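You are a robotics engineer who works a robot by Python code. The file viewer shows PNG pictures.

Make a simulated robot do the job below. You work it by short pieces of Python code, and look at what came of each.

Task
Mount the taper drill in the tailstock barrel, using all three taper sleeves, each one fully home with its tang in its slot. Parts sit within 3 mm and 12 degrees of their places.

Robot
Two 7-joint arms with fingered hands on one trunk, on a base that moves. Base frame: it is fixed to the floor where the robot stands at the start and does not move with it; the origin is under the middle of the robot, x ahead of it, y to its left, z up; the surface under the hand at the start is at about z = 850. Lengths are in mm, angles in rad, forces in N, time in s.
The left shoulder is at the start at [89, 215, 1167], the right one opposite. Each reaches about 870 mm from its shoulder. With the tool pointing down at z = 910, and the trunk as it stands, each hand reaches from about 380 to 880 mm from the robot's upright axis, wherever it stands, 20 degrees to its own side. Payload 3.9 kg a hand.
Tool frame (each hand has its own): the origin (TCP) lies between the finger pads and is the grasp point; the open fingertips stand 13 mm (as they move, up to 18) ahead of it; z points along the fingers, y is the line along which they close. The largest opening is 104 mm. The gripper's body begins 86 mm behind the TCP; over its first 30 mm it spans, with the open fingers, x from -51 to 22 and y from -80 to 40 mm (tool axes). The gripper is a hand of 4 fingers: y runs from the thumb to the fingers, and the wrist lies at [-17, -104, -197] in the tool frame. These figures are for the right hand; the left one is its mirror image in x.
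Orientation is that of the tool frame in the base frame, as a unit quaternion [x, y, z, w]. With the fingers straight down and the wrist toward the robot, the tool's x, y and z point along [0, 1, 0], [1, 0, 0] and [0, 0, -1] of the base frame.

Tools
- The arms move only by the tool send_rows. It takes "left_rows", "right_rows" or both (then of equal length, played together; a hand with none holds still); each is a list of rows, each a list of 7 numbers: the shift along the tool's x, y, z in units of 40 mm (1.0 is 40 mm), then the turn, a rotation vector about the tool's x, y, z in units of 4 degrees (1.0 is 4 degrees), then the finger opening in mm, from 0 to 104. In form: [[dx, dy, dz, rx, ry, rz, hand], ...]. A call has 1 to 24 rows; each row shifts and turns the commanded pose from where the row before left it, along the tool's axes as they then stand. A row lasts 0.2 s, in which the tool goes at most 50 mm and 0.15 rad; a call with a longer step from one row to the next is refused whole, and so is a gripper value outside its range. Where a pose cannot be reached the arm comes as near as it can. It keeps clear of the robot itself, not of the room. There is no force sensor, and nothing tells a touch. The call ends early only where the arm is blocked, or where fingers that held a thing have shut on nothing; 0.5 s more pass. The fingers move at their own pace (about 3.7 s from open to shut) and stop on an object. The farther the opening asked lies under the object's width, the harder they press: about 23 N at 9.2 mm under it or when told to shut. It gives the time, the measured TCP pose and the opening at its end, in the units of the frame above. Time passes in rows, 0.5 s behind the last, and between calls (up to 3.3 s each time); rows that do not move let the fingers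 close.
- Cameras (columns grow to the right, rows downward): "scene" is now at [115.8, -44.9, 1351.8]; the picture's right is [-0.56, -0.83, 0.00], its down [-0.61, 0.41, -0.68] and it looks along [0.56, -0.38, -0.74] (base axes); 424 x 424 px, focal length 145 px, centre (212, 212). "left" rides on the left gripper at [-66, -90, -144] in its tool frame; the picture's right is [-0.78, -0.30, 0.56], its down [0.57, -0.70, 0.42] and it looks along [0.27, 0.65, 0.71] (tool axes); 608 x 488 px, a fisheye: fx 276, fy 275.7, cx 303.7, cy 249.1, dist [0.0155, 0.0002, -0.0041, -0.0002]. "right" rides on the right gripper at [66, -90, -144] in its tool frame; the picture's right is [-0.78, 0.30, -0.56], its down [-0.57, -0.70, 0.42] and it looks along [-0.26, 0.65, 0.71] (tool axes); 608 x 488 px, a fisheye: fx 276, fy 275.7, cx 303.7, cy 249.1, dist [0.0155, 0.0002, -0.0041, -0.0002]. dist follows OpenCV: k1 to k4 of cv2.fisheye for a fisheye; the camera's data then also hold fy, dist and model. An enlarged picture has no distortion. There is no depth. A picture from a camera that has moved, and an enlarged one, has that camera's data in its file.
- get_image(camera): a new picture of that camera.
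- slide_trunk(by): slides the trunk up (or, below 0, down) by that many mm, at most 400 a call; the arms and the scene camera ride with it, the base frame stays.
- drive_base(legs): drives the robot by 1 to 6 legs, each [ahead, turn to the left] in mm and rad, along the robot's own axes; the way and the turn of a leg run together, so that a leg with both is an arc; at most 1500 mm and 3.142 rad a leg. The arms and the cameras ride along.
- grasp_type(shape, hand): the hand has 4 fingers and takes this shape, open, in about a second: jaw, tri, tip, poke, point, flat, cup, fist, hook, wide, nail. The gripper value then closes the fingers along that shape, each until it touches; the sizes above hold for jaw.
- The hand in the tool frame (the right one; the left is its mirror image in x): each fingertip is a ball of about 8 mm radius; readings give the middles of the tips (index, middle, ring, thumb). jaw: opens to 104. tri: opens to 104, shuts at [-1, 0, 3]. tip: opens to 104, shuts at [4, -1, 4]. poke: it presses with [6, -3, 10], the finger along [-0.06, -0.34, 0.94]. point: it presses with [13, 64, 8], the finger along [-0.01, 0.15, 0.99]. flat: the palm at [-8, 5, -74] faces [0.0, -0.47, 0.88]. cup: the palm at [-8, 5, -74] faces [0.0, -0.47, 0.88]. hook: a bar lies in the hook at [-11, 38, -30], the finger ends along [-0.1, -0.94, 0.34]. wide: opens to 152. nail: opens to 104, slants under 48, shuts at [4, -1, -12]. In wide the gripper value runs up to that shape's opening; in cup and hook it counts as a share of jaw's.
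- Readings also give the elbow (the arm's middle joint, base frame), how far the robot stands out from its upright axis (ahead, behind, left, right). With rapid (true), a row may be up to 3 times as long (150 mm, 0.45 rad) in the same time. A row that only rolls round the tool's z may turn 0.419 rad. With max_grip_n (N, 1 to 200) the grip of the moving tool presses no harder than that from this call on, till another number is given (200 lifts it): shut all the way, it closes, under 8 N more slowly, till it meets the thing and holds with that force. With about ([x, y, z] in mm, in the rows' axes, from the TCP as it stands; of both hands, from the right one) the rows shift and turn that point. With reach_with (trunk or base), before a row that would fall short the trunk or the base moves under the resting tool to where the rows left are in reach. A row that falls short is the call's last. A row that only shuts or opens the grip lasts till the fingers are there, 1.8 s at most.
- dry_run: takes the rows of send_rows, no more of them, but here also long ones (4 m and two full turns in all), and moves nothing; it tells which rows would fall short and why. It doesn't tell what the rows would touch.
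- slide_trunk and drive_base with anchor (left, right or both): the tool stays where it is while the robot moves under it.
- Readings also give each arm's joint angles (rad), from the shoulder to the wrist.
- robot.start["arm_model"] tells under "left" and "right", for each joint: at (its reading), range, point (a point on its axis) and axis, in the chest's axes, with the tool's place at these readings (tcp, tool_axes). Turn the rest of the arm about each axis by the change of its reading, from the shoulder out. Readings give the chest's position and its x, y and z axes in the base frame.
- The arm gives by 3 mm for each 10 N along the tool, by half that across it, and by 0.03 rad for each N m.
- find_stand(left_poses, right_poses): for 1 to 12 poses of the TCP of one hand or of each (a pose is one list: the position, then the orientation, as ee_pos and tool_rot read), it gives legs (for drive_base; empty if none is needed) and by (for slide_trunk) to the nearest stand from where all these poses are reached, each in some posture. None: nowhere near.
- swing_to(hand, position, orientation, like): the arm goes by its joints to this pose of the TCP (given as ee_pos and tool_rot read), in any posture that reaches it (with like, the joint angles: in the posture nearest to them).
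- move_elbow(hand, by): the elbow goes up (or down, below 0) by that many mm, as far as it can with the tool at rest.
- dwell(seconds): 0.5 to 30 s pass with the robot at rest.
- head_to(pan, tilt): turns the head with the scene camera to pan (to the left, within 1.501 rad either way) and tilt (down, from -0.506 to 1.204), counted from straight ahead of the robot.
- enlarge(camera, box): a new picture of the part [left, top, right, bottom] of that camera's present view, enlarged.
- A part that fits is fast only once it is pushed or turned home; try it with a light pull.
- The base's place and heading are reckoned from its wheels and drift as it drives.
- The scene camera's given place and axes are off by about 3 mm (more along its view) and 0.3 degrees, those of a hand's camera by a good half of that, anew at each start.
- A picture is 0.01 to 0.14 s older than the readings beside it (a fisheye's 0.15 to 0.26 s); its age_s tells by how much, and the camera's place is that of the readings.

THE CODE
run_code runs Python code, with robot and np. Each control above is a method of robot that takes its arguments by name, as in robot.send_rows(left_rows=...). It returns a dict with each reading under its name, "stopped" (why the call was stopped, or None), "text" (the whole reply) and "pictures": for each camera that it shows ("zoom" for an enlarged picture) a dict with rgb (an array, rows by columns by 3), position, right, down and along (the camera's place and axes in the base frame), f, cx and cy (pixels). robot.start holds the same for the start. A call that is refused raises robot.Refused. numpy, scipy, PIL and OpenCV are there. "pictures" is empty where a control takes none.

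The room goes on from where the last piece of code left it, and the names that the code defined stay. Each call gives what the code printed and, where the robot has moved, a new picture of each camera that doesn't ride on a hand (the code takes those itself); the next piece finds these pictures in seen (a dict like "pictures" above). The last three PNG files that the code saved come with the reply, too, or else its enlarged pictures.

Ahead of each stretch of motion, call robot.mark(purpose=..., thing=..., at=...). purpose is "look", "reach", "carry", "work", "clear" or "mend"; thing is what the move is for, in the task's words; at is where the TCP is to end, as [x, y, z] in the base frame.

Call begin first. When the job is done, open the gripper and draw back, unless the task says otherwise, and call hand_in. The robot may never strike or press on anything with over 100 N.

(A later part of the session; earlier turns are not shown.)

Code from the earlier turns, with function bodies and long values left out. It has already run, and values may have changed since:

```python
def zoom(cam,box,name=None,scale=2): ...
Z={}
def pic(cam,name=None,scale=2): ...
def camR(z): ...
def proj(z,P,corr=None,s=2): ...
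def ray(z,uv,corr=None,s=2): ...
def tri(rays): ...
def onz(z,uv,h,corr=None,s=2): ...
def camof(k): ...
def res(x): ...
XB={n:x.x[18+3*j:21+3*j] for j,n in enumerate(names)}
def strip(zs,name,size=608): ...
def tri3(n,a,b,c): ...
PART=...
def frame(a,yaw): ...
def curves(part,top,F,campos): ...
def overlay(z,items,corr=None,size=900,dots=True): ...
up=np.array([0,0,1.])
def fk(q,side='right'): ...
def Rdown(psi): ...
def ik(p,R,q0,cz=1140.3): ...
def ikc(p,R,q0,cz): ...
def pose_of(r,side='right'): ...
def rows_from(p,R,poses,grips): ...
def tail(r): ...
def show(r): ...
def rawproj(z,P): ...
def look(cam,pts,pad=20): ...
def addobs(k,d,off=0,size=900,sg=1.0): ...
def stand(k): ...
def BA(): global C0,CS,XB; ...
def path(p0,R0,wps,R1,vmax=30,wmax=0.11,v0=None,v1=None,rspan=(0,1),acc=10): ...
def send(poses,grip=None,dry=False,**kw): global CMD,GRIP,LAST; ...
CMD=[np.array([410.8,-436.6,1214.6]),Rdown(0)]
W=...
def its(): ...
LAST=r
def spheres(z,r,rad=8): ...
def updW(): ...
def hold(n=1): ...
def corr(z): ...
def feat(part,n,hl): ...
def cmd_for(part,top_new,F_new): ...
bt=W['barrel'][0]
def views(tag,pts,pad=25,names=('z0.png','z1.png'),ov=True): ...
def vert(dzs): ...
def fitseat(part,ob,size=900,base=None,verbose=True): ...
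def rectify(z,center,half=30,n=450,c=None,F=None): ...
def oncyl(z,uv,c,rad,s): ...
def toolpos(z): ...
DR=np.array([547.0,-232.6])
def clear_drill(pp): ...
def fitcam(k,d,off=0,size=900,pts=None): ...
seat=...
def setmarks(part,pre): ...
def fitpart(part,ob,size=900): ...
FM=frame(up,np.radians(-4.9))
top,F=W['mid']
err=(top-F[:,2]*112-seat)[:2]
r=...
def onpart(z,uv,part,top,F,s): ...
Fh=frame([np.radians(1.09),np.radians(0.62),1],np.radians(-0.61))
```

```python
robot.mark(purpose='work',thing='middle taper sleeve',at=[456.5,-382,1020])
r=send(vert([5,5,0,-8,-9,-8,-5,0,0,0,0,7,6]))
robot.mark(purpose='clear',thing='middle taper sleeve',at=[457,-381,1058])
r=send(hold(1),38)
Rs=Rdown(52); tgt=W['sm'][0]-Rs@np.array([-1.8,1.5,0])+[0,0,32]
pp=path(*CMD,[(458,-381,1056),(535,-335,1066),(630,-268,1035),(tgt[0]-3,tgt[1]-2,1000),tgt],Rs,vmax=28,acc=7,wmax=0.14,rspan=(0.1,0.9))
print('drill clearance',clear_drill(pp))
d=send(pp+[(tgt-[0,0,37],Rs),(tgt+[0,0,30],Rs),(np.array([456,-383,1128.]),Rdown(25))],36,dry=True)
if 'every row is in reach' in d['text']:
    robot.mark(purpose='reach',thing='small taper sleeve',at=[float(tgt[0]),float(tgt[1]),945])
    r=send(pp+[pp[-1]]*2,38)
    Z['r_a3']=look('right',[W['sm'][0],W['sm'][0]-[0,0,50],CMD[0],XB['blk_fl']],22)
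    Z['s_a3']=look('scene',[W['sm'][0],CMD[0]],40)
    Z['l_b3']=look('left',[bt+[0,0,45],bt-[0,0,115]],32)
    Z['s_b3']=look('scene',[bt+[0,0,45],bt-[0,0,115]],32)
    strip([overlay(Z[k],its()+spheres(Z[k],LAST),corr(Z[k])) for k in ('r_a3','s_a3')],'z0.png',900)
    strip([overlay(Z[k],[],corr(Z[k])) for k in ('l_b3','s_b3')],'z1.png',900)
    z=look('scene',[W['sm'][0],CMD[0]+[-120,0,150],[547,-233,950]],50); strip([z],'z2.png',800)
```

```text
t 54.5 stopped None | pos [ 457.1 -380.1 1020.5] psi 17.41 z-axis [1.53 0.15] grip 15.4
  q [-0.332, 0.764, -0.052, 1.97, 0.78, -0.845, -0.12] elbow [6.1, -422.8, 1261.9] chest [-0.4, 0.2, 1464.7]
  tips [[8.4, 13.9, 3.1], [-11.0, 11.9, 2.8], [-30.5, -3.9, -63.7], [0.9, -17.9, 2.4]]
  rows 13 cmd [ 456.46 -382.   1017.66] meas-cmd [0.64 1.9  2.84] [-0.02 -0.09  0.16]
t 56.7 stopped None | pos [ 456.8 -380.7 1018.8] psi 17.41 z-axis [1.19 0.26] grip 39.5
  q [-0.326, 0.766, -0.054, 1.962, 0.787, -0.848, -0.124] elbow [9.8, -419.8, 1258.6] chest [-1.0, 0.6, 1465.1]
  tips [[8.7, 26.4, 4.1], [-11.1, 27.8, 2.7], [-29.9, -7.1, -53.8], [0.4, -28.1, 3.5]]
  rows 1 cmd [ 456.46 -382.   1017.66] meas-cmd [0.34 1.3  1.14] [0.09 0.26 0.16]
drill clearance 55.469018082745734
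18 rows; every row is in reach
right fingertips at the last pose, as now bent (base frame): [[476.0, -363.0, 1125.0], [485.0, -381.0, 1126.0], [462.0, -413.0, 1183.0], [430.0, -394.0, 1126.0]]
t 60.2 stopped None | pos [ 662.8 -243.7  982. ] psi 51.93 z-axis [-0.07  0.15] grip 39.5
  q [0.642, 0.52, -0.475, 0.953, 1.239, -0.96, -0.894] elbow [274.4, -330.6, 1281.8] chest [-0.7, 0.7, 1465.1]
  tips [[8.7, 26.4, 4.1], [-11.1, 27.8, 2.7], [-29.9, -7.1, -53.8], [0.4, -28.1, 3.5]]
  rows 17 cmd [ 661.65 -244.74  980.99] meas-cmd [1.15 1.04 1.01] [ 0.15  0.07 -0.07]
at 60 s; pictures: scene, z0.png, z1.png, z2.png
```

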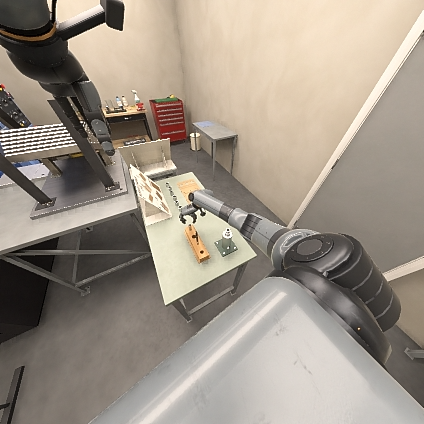

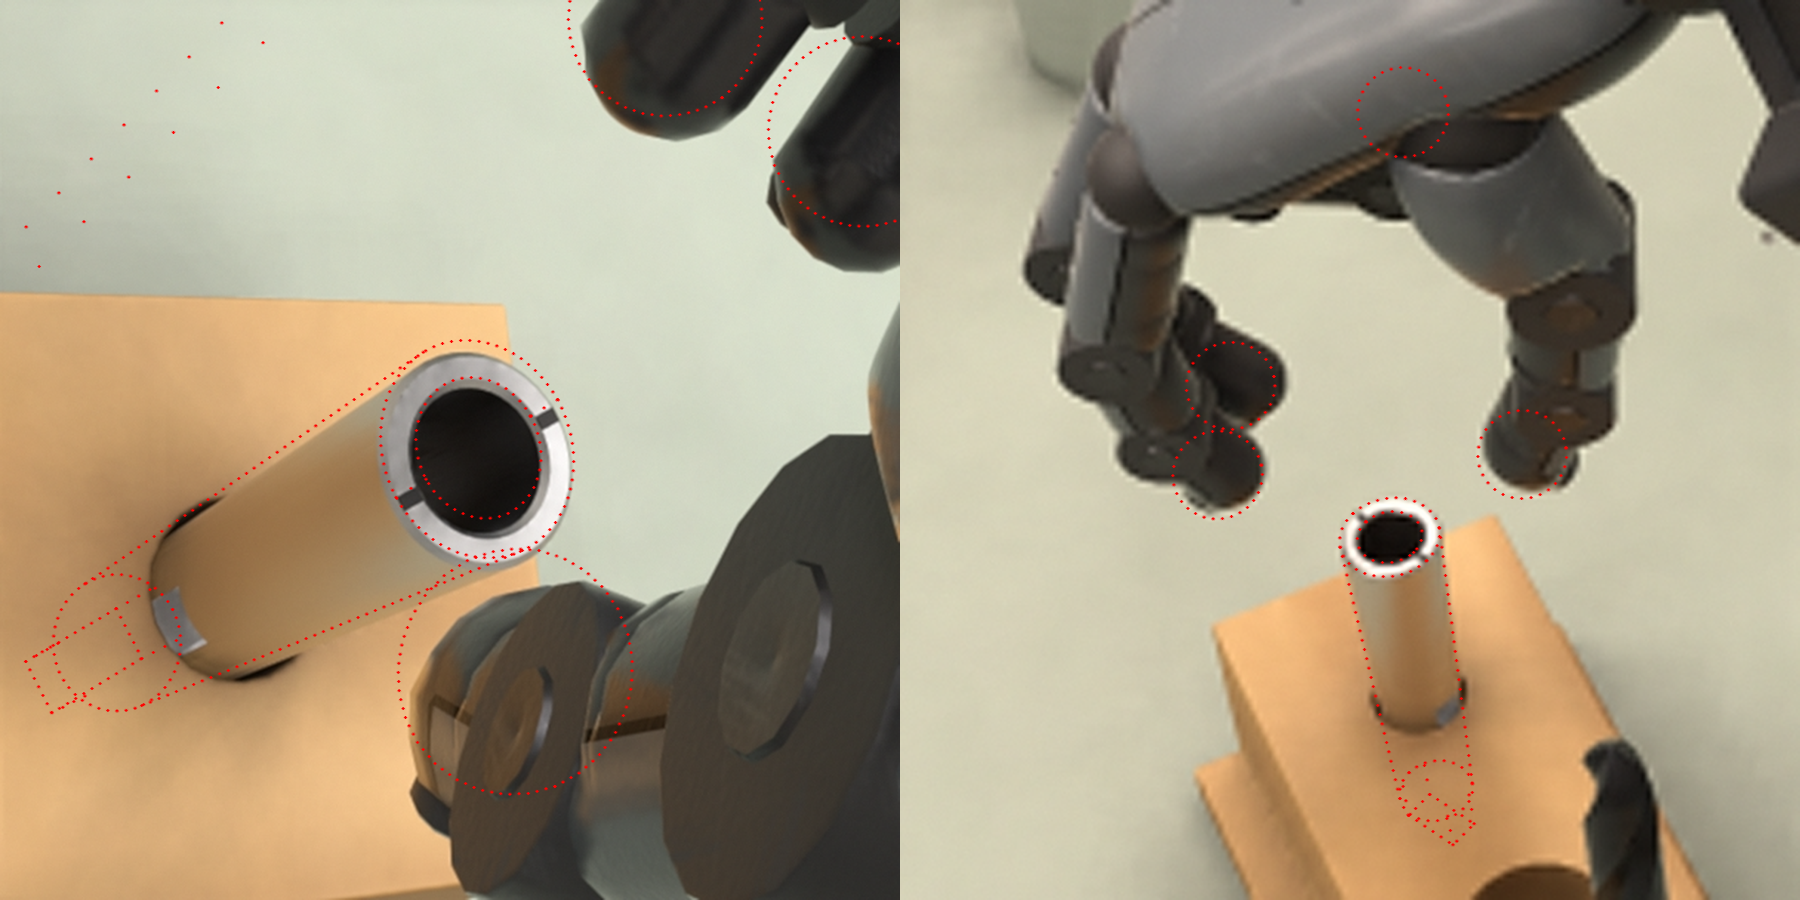

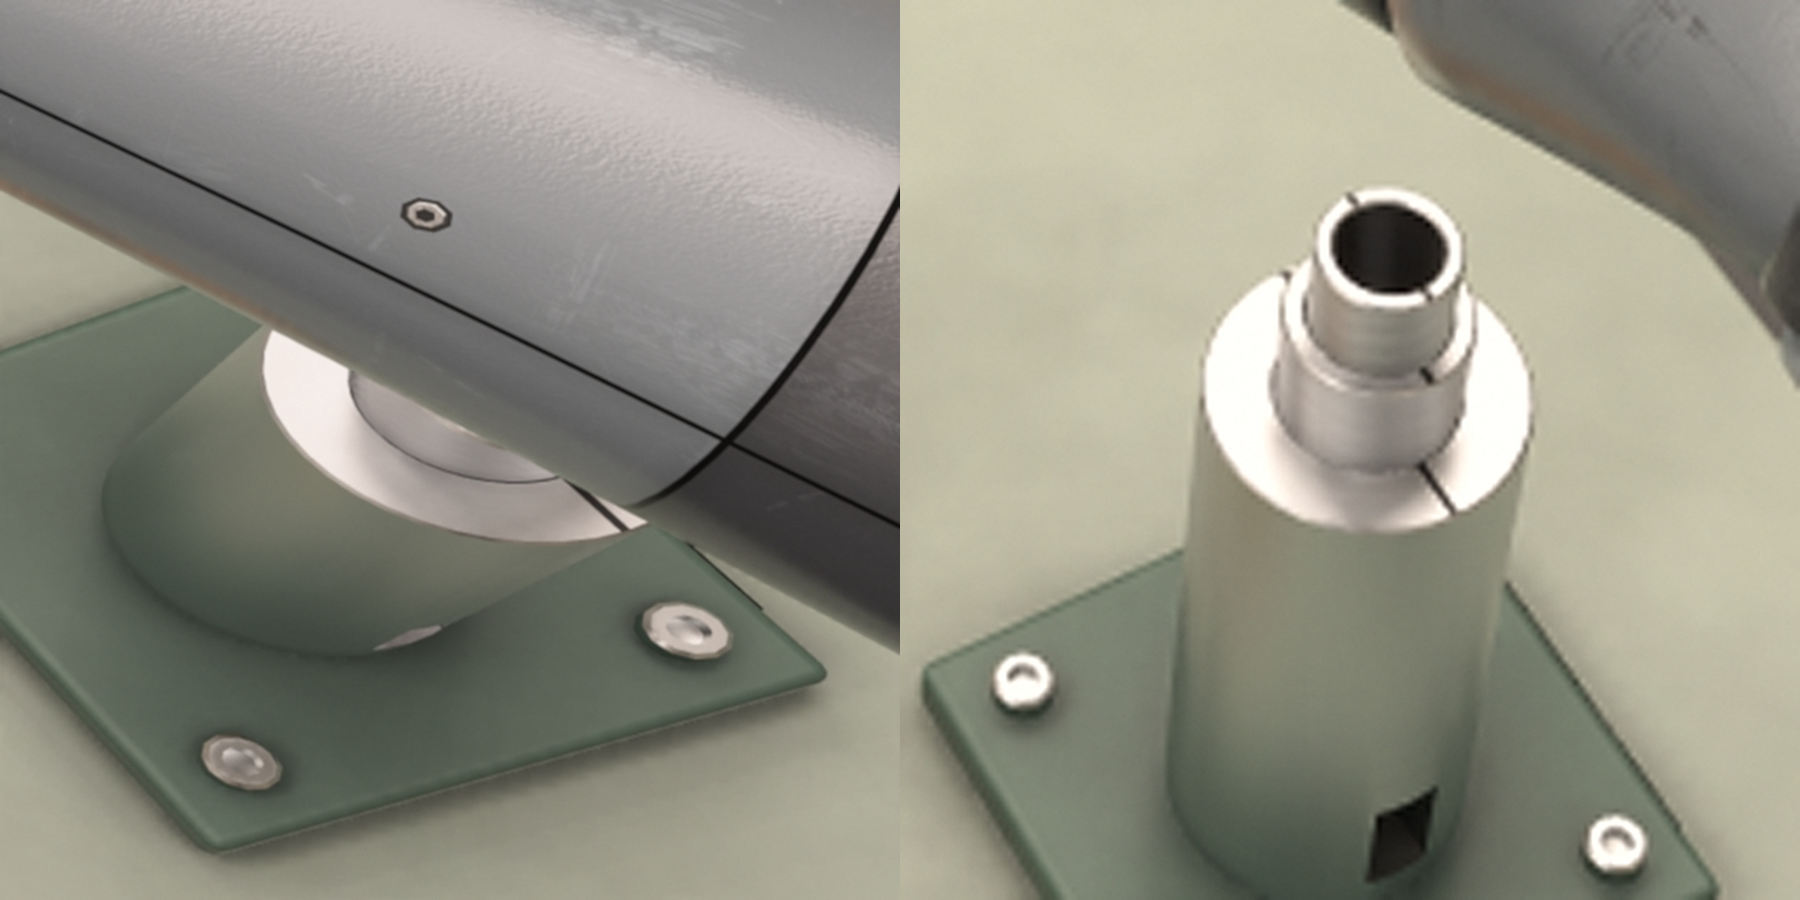

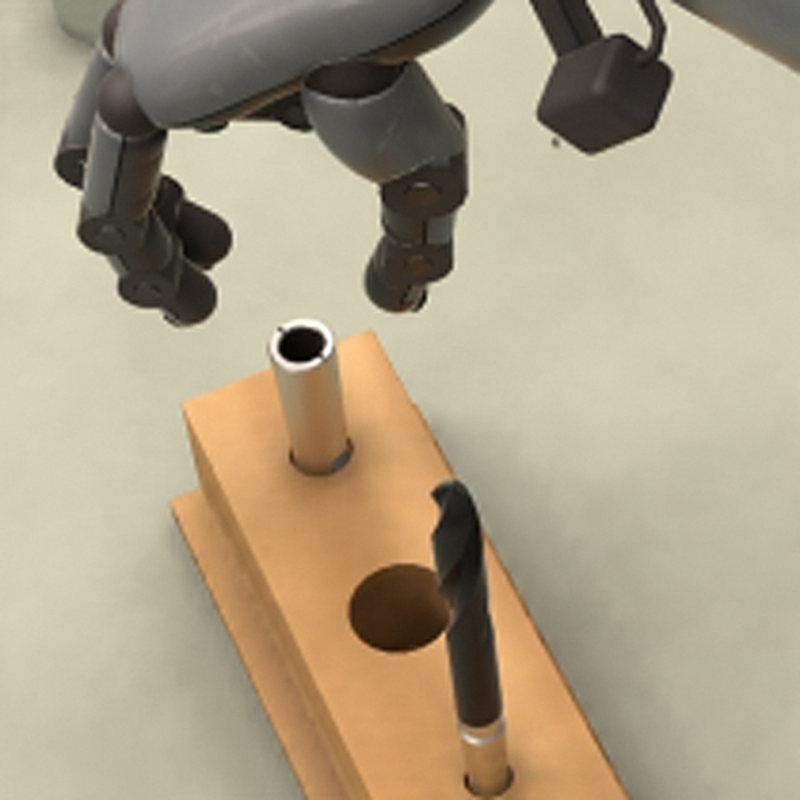

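```python
W['mid']=fitseat('mid',{'s_b3':(900,dict(mf=(1352,198),mn=(1428,293),bar_no=(1456,513),bar_ni=(1421,465),bar_fo=(1282,271),boltA=(1024,681),boltC=(1616,843)))},verbose=False)
fitcam('r_a3',dict(sm_f=(546,419),sm_n=(410,497),blk_fl=(504,306),blk_fr=(548,885)) if False else dict(sm_f=(546,419),sm_n=(410,497),blk_fl=(504,306)))
tp=toolpos(Z['r_a3']); off=tp-CMD[0]; inh=CMD[1].T@(W['sm'][0]-tp); print('tool-cmd',off,'sm in tool',inh)
assert np.linalg.norm(off)<4
g=W['sm'][0]-Rs@np.array([-1.8,1.3,-3.8])-off
robot.mark(purpose='reach',thing='small taper sleeve',at=[float(v) for v in g])
pp=path(*CMD,[g],Rs,vmax=14,acc=6)
r=send(pp+[pp[-1]],[32]*len(pp)+[0])
Z['r_g3']=look('right',[W['sm'][0],W['sm'][0]-[0,0,50],CMD[0],XB['blk_fl']],22)
strip([overlay(Z[k],its()[3:],corr(Z[k])) for k in ('r_g3',)],'z2.png',900)
if 4<r['right_grip_width']<20 and not r['stopped']:
    R1=Rdown(52-26.5); seat=bt+[0,0,40.4]
    tgt=seat-R1@np.array([-1.8,1.5,89+10])-[0,0.5,1]
    robot.mark(purpose='carry',thing='small taper sleeve',at=[float(tgt[0]),float(tgt[1]),1041])
    p1=g+[0,0,52]
    pp=path(*CMD,[p1],Rs,vmax=16,acc=5,v1=16)+path(p1,Rs,[g+[-3,-3,75],(620,-295,1085),(530,-355,1128),tgt],R1,vmax=26,acc=6,v0=16,wmax=0.14,rspan=(0.05,0.97))
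    print('drill gap',min(np.linalg.norm(p[:2]-DR) for p,_ in pp),len(pp))
    r=send(pp+[pp[-1]]*2)
    p,R=pose_of(LAST)
    W['sm']=(p+R@np.array([-1.8,1.5,-3]),frame(up,np.radians(-4.5)))
    Z['r_h4']=look('right',[bt,CMD[0]-[0,0,-5]],22)
    Z['r_h4b']=look('right',[bt,seat+[0,0,25]],26)
    Z['s_h4']=look('scene',[bt,CMD[0]],28)
    Z['l_h4']=look('left',[bt,CMD[0]],26)
    strip([Z[k] for k in ('r_h4','s_h4')],'z0.png',900)
    strip([Z[k] for k in ('r_h4b','l_h4')],'z1.png',900)
```

```text
mid offset [-0.09 -0.09 41.3 ] yaw -4.08 sd 0.36 0.78 rms px 0.78
cam fit [ 1.18 -0.66 -0.67] [ 0.12 -0.36 -0.05] res [ 2.46 -2.09  0.97  2.32 -4.32 -0.57]
tool-cmd [ 0.9  -1.    1.46] sm in tool [-0.47  1.73 33.46]
t 63.4 stopped None | pos [ 661.2 -242.9  944.6] psi 51.93 z-axis [-0.07  0.15] grip 11.1
  q [0.695, 0.443, -0.476, 0.745, 1.283, -0.897, -1.035] elbow [290.4, -307.6, 1283.3] chest [-0.6, 0.6, 1465.1]
  tips [[8.3, 13.3, 4.1], [-11.3, 9.4, 3.3], [-29.8, -7.7, -59.6], [-0.3, -12.6, 2.7]]
  rows 6 cmd [ 660.87 -243.59  943.73] meas-cmd [0.33 0.69 0.87] [ 0.15  0.07 -0.07]
drill gap 95.33376990333502 20
t 68.0 stopped None | pos [ 455.5 -382.6 1125.6] psi 25.73 z-axis [-0.12 -0.19] grip 8.7
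  q [-0.328, 0.935, 0.138, 2.147, 1.063, -1.068, -0.18] elbow [19.1, -456.6, 1299.8] chest [-0.7, 0.4, 1465.1]
  tips [[8.3, 13.3, 4.1], [-11.5, 8.3, 3.2], [-29.4, -5.3, -65.1], [0.0, -12.0, 1.6]]
  rows 22 cmd [ 454.36 -382.35 1125.23] meas-cmd [ 1.14 -0.25  0.37] [-0.19  0.12  0.23]
at 68 s; pictures: scene, z2.png, z0.png, z1.png
```

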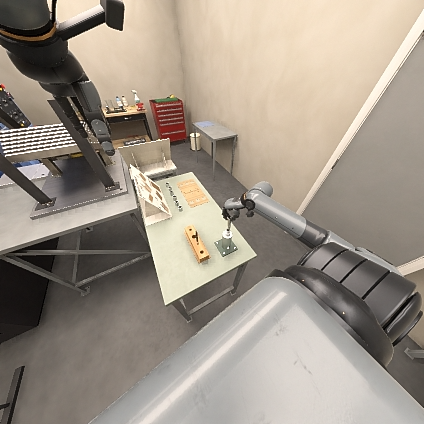

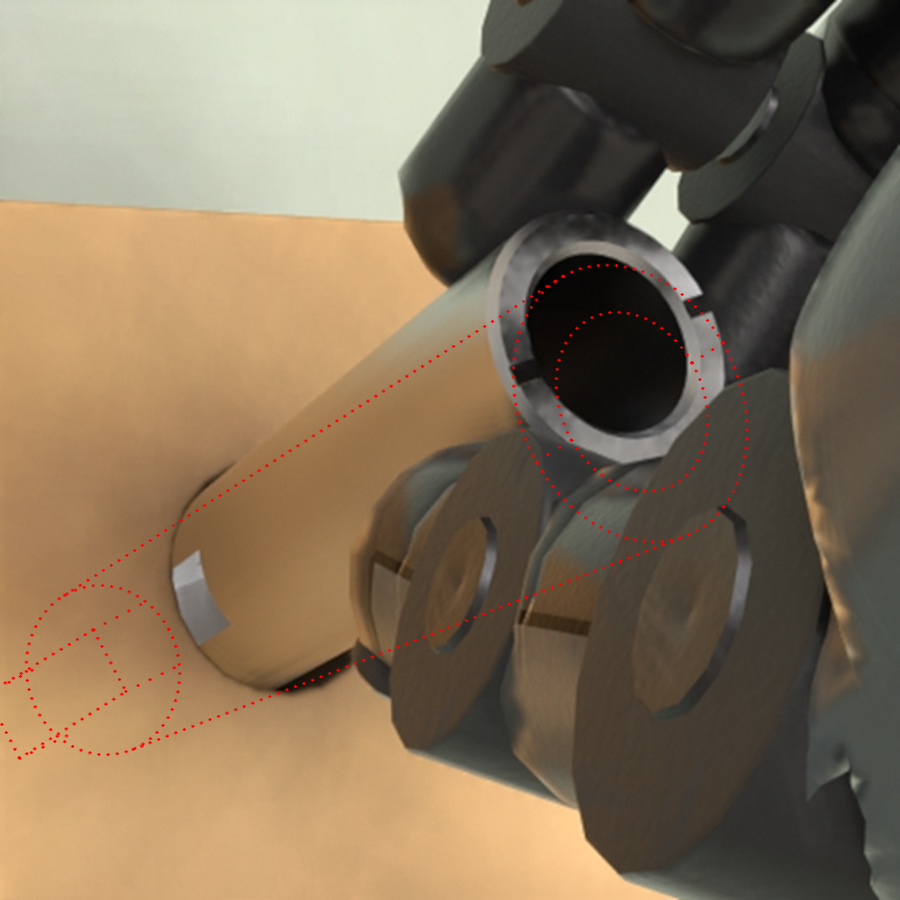

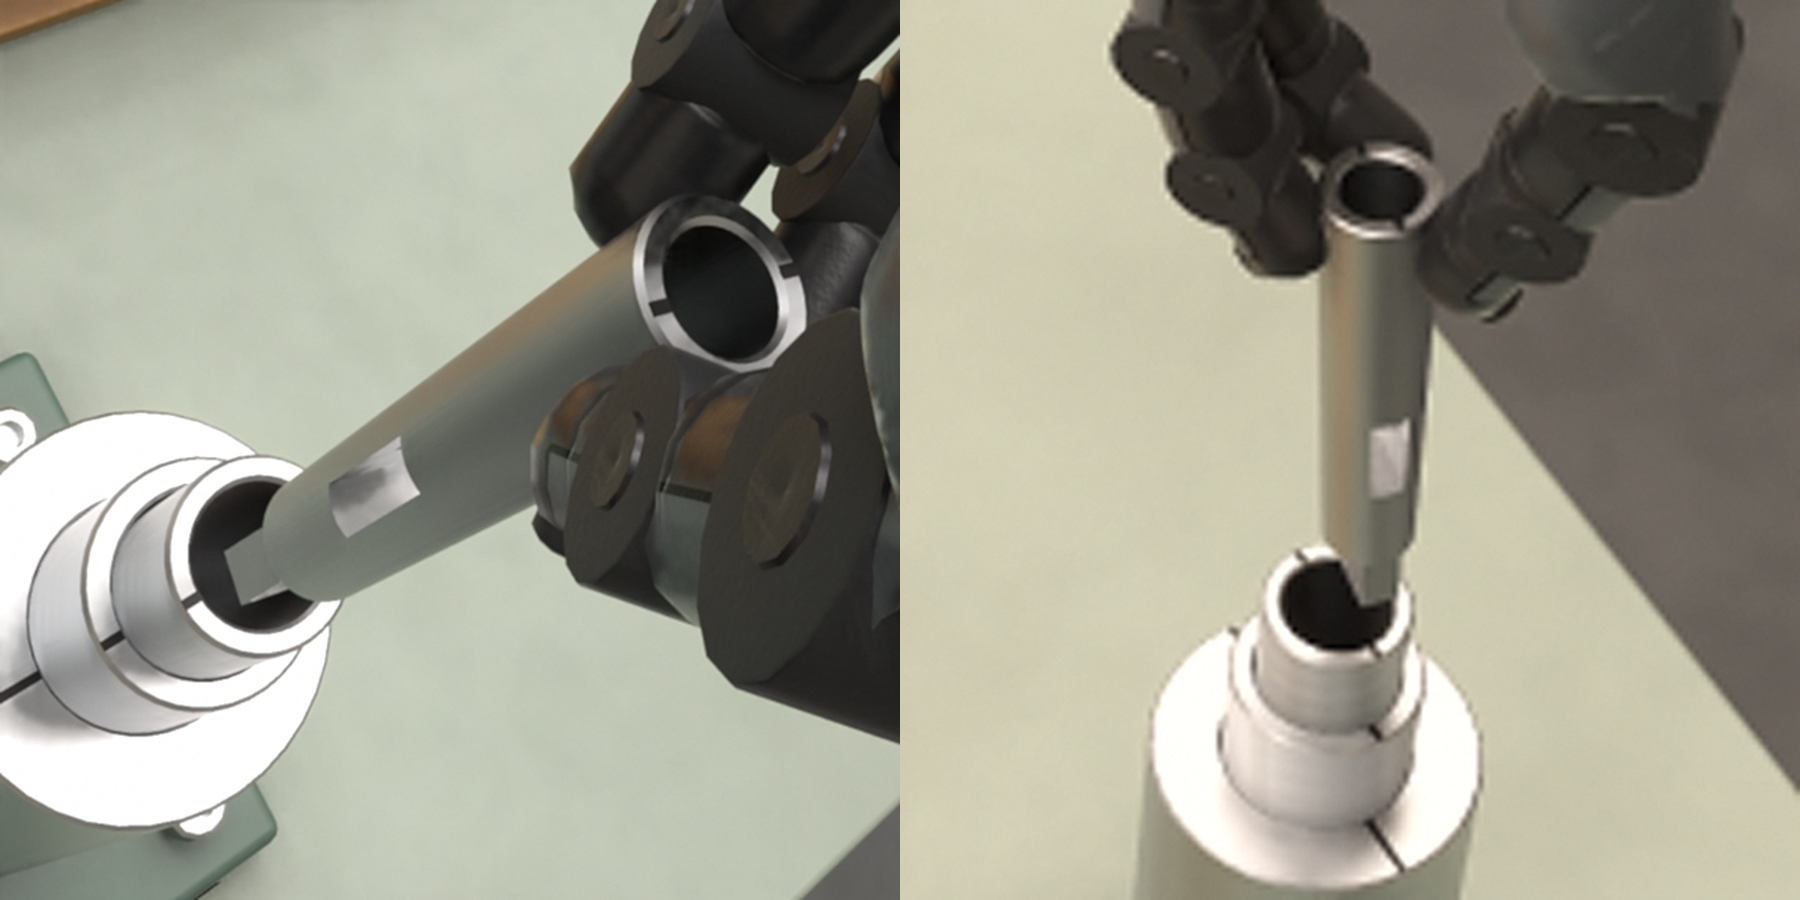

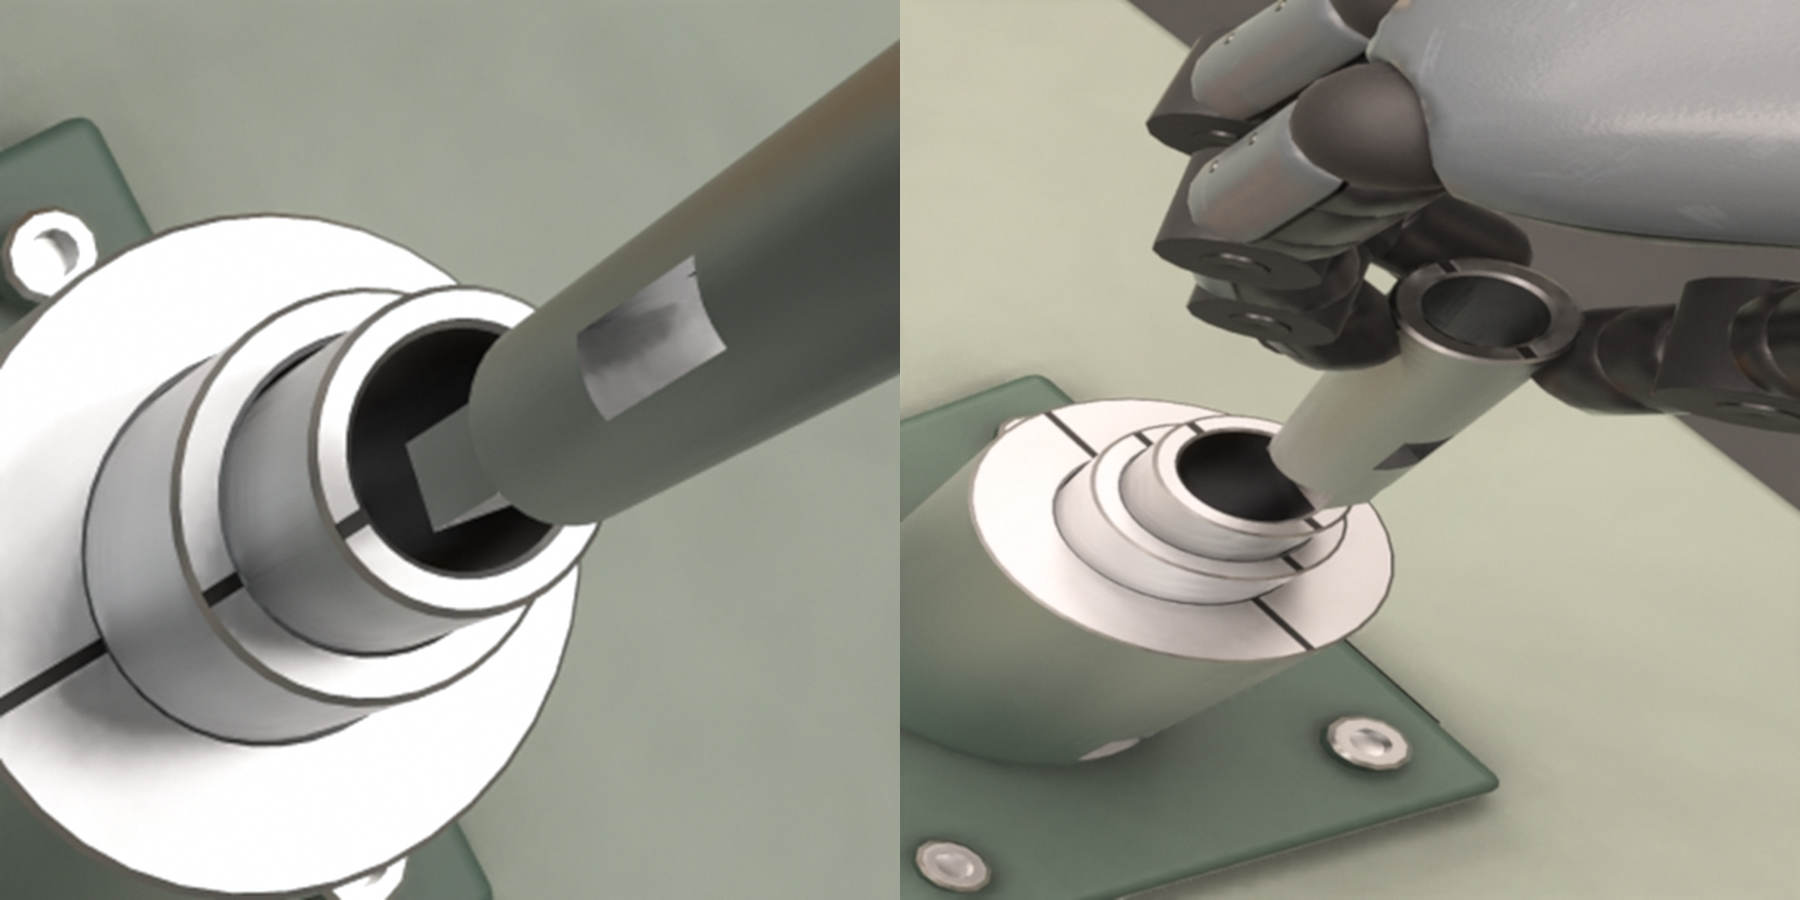

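```python
W['mid']=fitseat('mid',{'r_h4b':(0,dict(mn=(352,522),bar_ni=(104,646),boltA=(51,252))),
 's_h4':(900,dict(mf=(1301,555),mn=(1376,650),bar_ni=(1369,820),bar_no=(1404,870),bar_fo=(1230,627))),
 'l_h4':(900,dict(mf=(1196,428),mn=(1313,524),bar_fo=(1045,413),bar_fi=(1093,456),bar_no=(1312,650),bar_ni=(1255,599),boltB=(954,866),boltC=(1369,743)))},verbose=False)
W['big']=fitseat('big',{'r_h4b':(0,dict(mn=(222,589),bar_ni=(104,646),boltA=(51,252))),
 's_h4':(900,dict(mn=(1376,732),bar_ni=(1369,820),bar_no=(1404,870),bar_fo=(1230,627))),
 'l_h4':(900,dict(mf=(1142,439),mn=(1293,564),bar_fo=(1045,413),bar_fi=(1093,456),bar_no=(1312,650),bar_ni=(1255,599),boltB=(954,866),boltC=(1369,743)))},verbose=False)
setmarks('big','B'); setmarks('mid','M')
fitpart('sm',{'r_h4':(0,dict(mf=(789,270),mn=(659,307))),
 'r_h4b':(0,dict(tnl=(406,445),tnr=(434,532),Mn=(352,522),Bn=(222,589),bar_ni=(104,646),boltA=(51,252))),
 's_h4':(900,dict(mf=(1361,154),mn=(1402,223),tnl=(1362,605),Mf=(1301,555),Mn=(1376,650),Bn=(1376,732),bar_ni=(1369,820),bar_no=(1404,870))),
 'l_h4':(900,dict(mf=(1447,268),mn=(1526,353),Mf=(1196,428),Mn=(1313,524),Bf=(1142,439),Bn=(1293,564),bar_fo=(1045,413),bar_no=(1312,650),boltB=(954,866),boltC=(1369,743)))})
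print(W['mid'][0]); tp=toolpos(Z['r_h4']); print('tool-cmd',tp-CMD[0],'top in tool',CMD[1].T@(W['sm'][0]-tp))
strip([overlay(Z[k],its()[3:],corr(Z[k])) for k in ('r_h4','s_h4')],'z0.png',900)
strip([overlay(Z[k],its()[3:],corr(Z[k])) for k in ('r_h4b','l_h4')],'z1.png',900)
```

```text
mid offset [-0.17 -0.2  41.17] yaw -4.77 sd 0.27 0.45 rms px 0.92
big offset [-0.2   0.01 22.37] yaw -4.43 sd 0.3 0.43 rms px 0.78
resid [-0.1 -0.5 -1.1 -0.3  1.5  0.7 -0.2  0.8 -0.2 -1.2  1.3 -3.  -0.4  1.4 -0.   2.6 -0.5 -0.9 -0.5  0.  -0.   0.2 -0.2 -0.   0.3 -0.3 -1.1 -1.4  1.1  1.  -1.1
 -0.9  1.3  1.1  0.6  0.7 -0.6 -0.3  1.2 -0.  -0.2 -0.7 -1.3  0.2 -0.1  0.4] hl 5.63
top [ 457.   -381.25 1131.37] bottom [ 451.26 -384.1  1039.59] tilt deg [3.57 1.77] yaw -18.25 sd [0.16 0.17 0.33] [0.11 0.34 0.38]
[ 456.32 -383.03 1028.  ]
tool-cmd [-0.16 -0.42  0.7 ] top in tool [ 0.17  3.17 -5.44]
at 68 s; pictures: z0.png, z1.png
```

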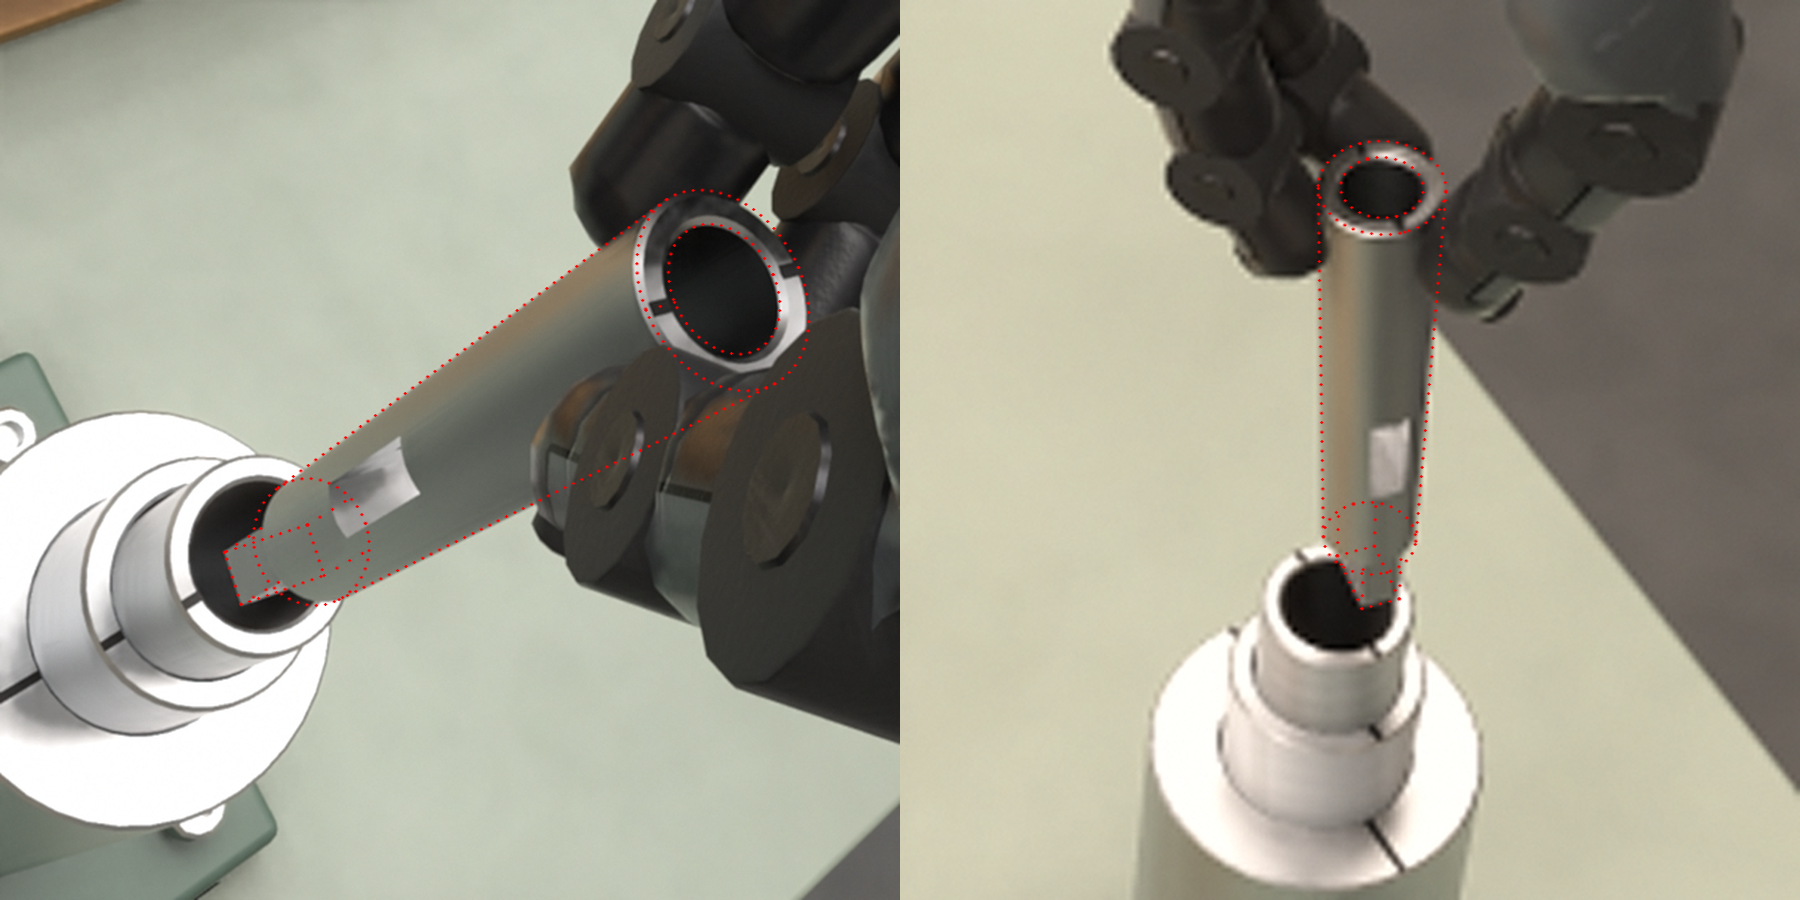

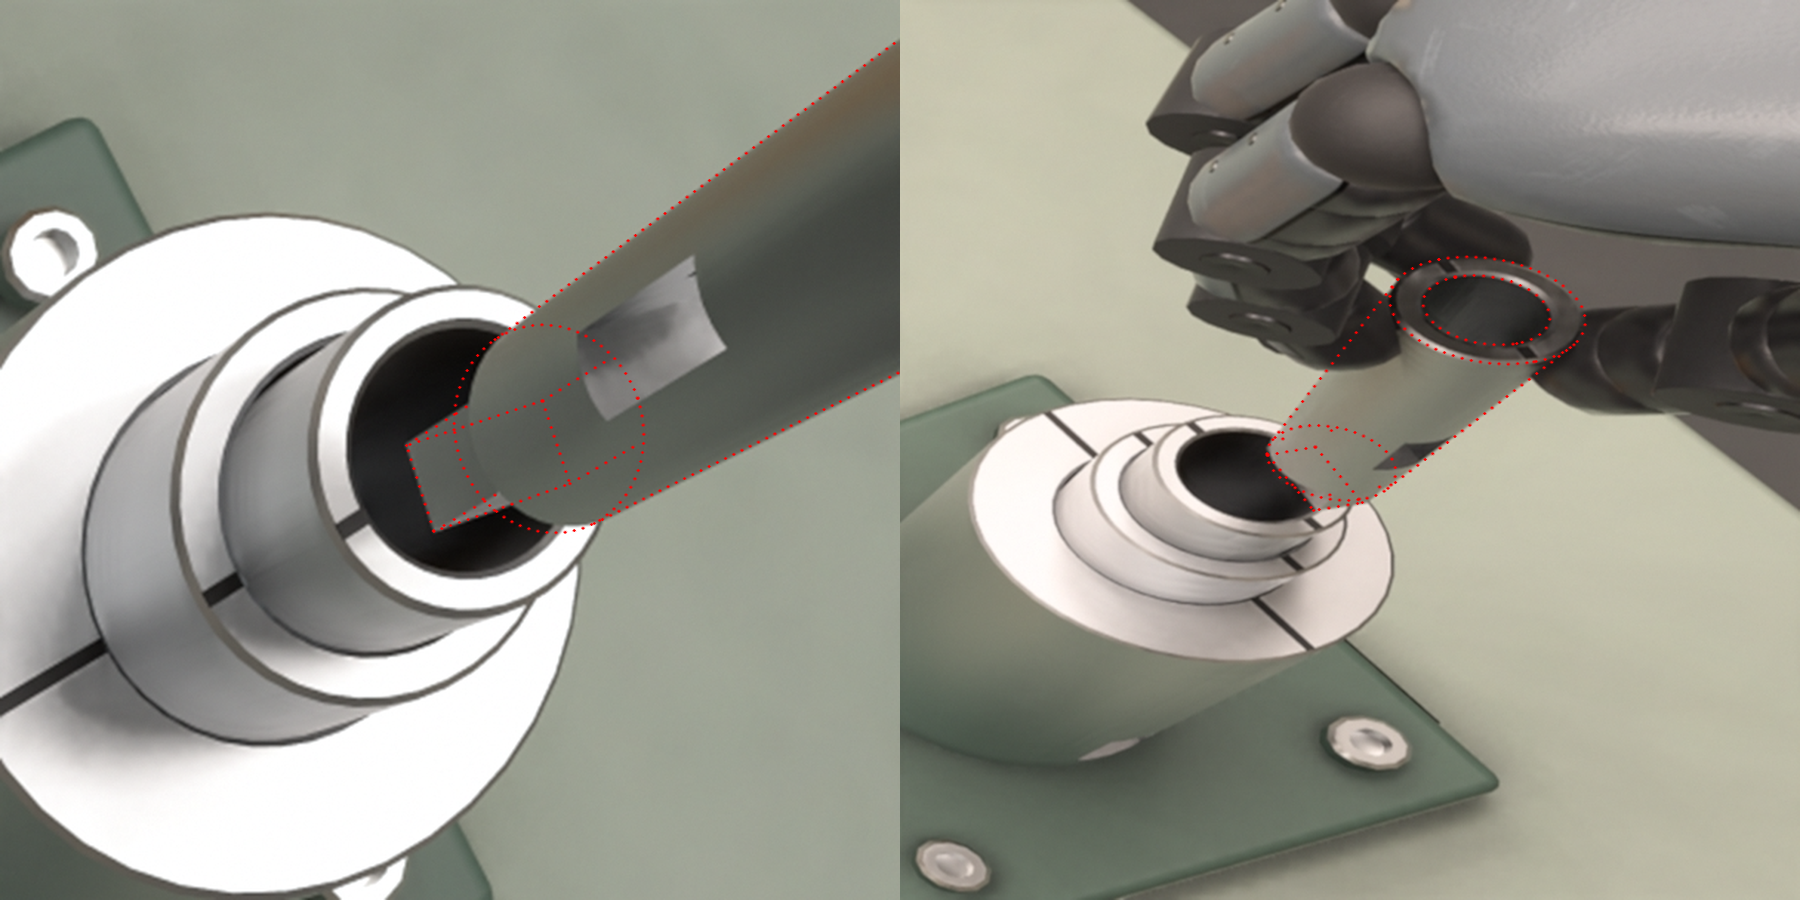

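```python
Z['big']['cam']='scene'; Z['big']['corr']=CS[stand('big')]
b0=(XB['big_f']+XB['big_n'])/2-[0,0,0.1]
for uv in ((420,570),(470,563),(424,639),(466,631)): print('big window',onpart(Z['big'],uv,'big',b0,frame(up,np.radians(-21.8)),2))
def tr(d): return tri([ray(Z[k],(uv[0]-off,uv[1]),corr(Z[k]),900/Z[k]['rgb'].shape[1]) for k,(off,uv) in d.items()])
print('mid tang corner',tr({'r_h2b':(0,(331,481)),'s_h2':(900,(1362,715)),'l_h2':(900,(1281,558))}),'mark',tr({'r_h2':(0,(634,385)),'s_h2':(900,(1443,263)),'l_h2':(900,(1581,385))}))
seat=W['mid'][0]; FS=frame(up,np.radians(-4.7))
pa,Ra=cmd_for('sm',seat+[0,0,92+3],FS)
pp=path(*CMD,[pa],Ra,vmax=5,acc=3,wmax=0.08)
r=send(pp+[pp[-1]]*2)
W['sm']=(seat+[0,0,95],FS)
Z['r_h5']=look('right',[bt,CMD[0]-[0,0,-5]],22)
Z['r_h5b']=look('right',[bt,seat+[0,0,25]],26)
Z['s_h5']=look('scene',[bt,CMD[0]],28)
Z['l_h5']=look('left',[bt,CMD[0]],26)
strip([Z[k] for k in ('r_h5','s_h5')],'z0.png',900)
strip([Z[k] for k in ('r_h5b','l_h5')],'z1.png',900)
```

```text
big window [-13.62   4.42 -72.51]
big window [-13.58  -4.48 -73.1 ]
big window [-13.32   3.41 -94.18]
big window [-13.04  -4.34 -94.46]
mid tang corner (array([ 442.28, -377.6 , 1021.53]), [np.float64(0.2474343492548014), np.float64(0.3748390281431548), np.float64(0.5030815572658361)]) mark (array([ 442.51, -380.58, 1132.93]), [np.float64(0.08720334170481432), np.float64(0.11969068749142557), np.float64(0.05811960698590032)])
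t 69.3 stopped None | pos [ 455.1 -384.8 1118. ] psi 39.02 z-axis [3.13 2.57] grip 8.7
  q [-0.314, 0.951, 0.176, 2.054, 1.333, -1.059, -0.548] elbow [22.5, -461.9, 1305.8] chest [-0.7, 0.3, 1465.1]
  tips [[8.3, 13.3, 4.1], [-11.5, 8.3, 3.2], [-29.4, -5.3, -65.1], [-1.3, -12.4, 2.4]]
  rows 6 cmd [ 454.34 -384.43 1116.68] meas-cmd [ 0.76 -0.37  1.32] [ 0.01 -0.07  0.05]
at 69 s; pictures: scene, z0.png, z1.png
```

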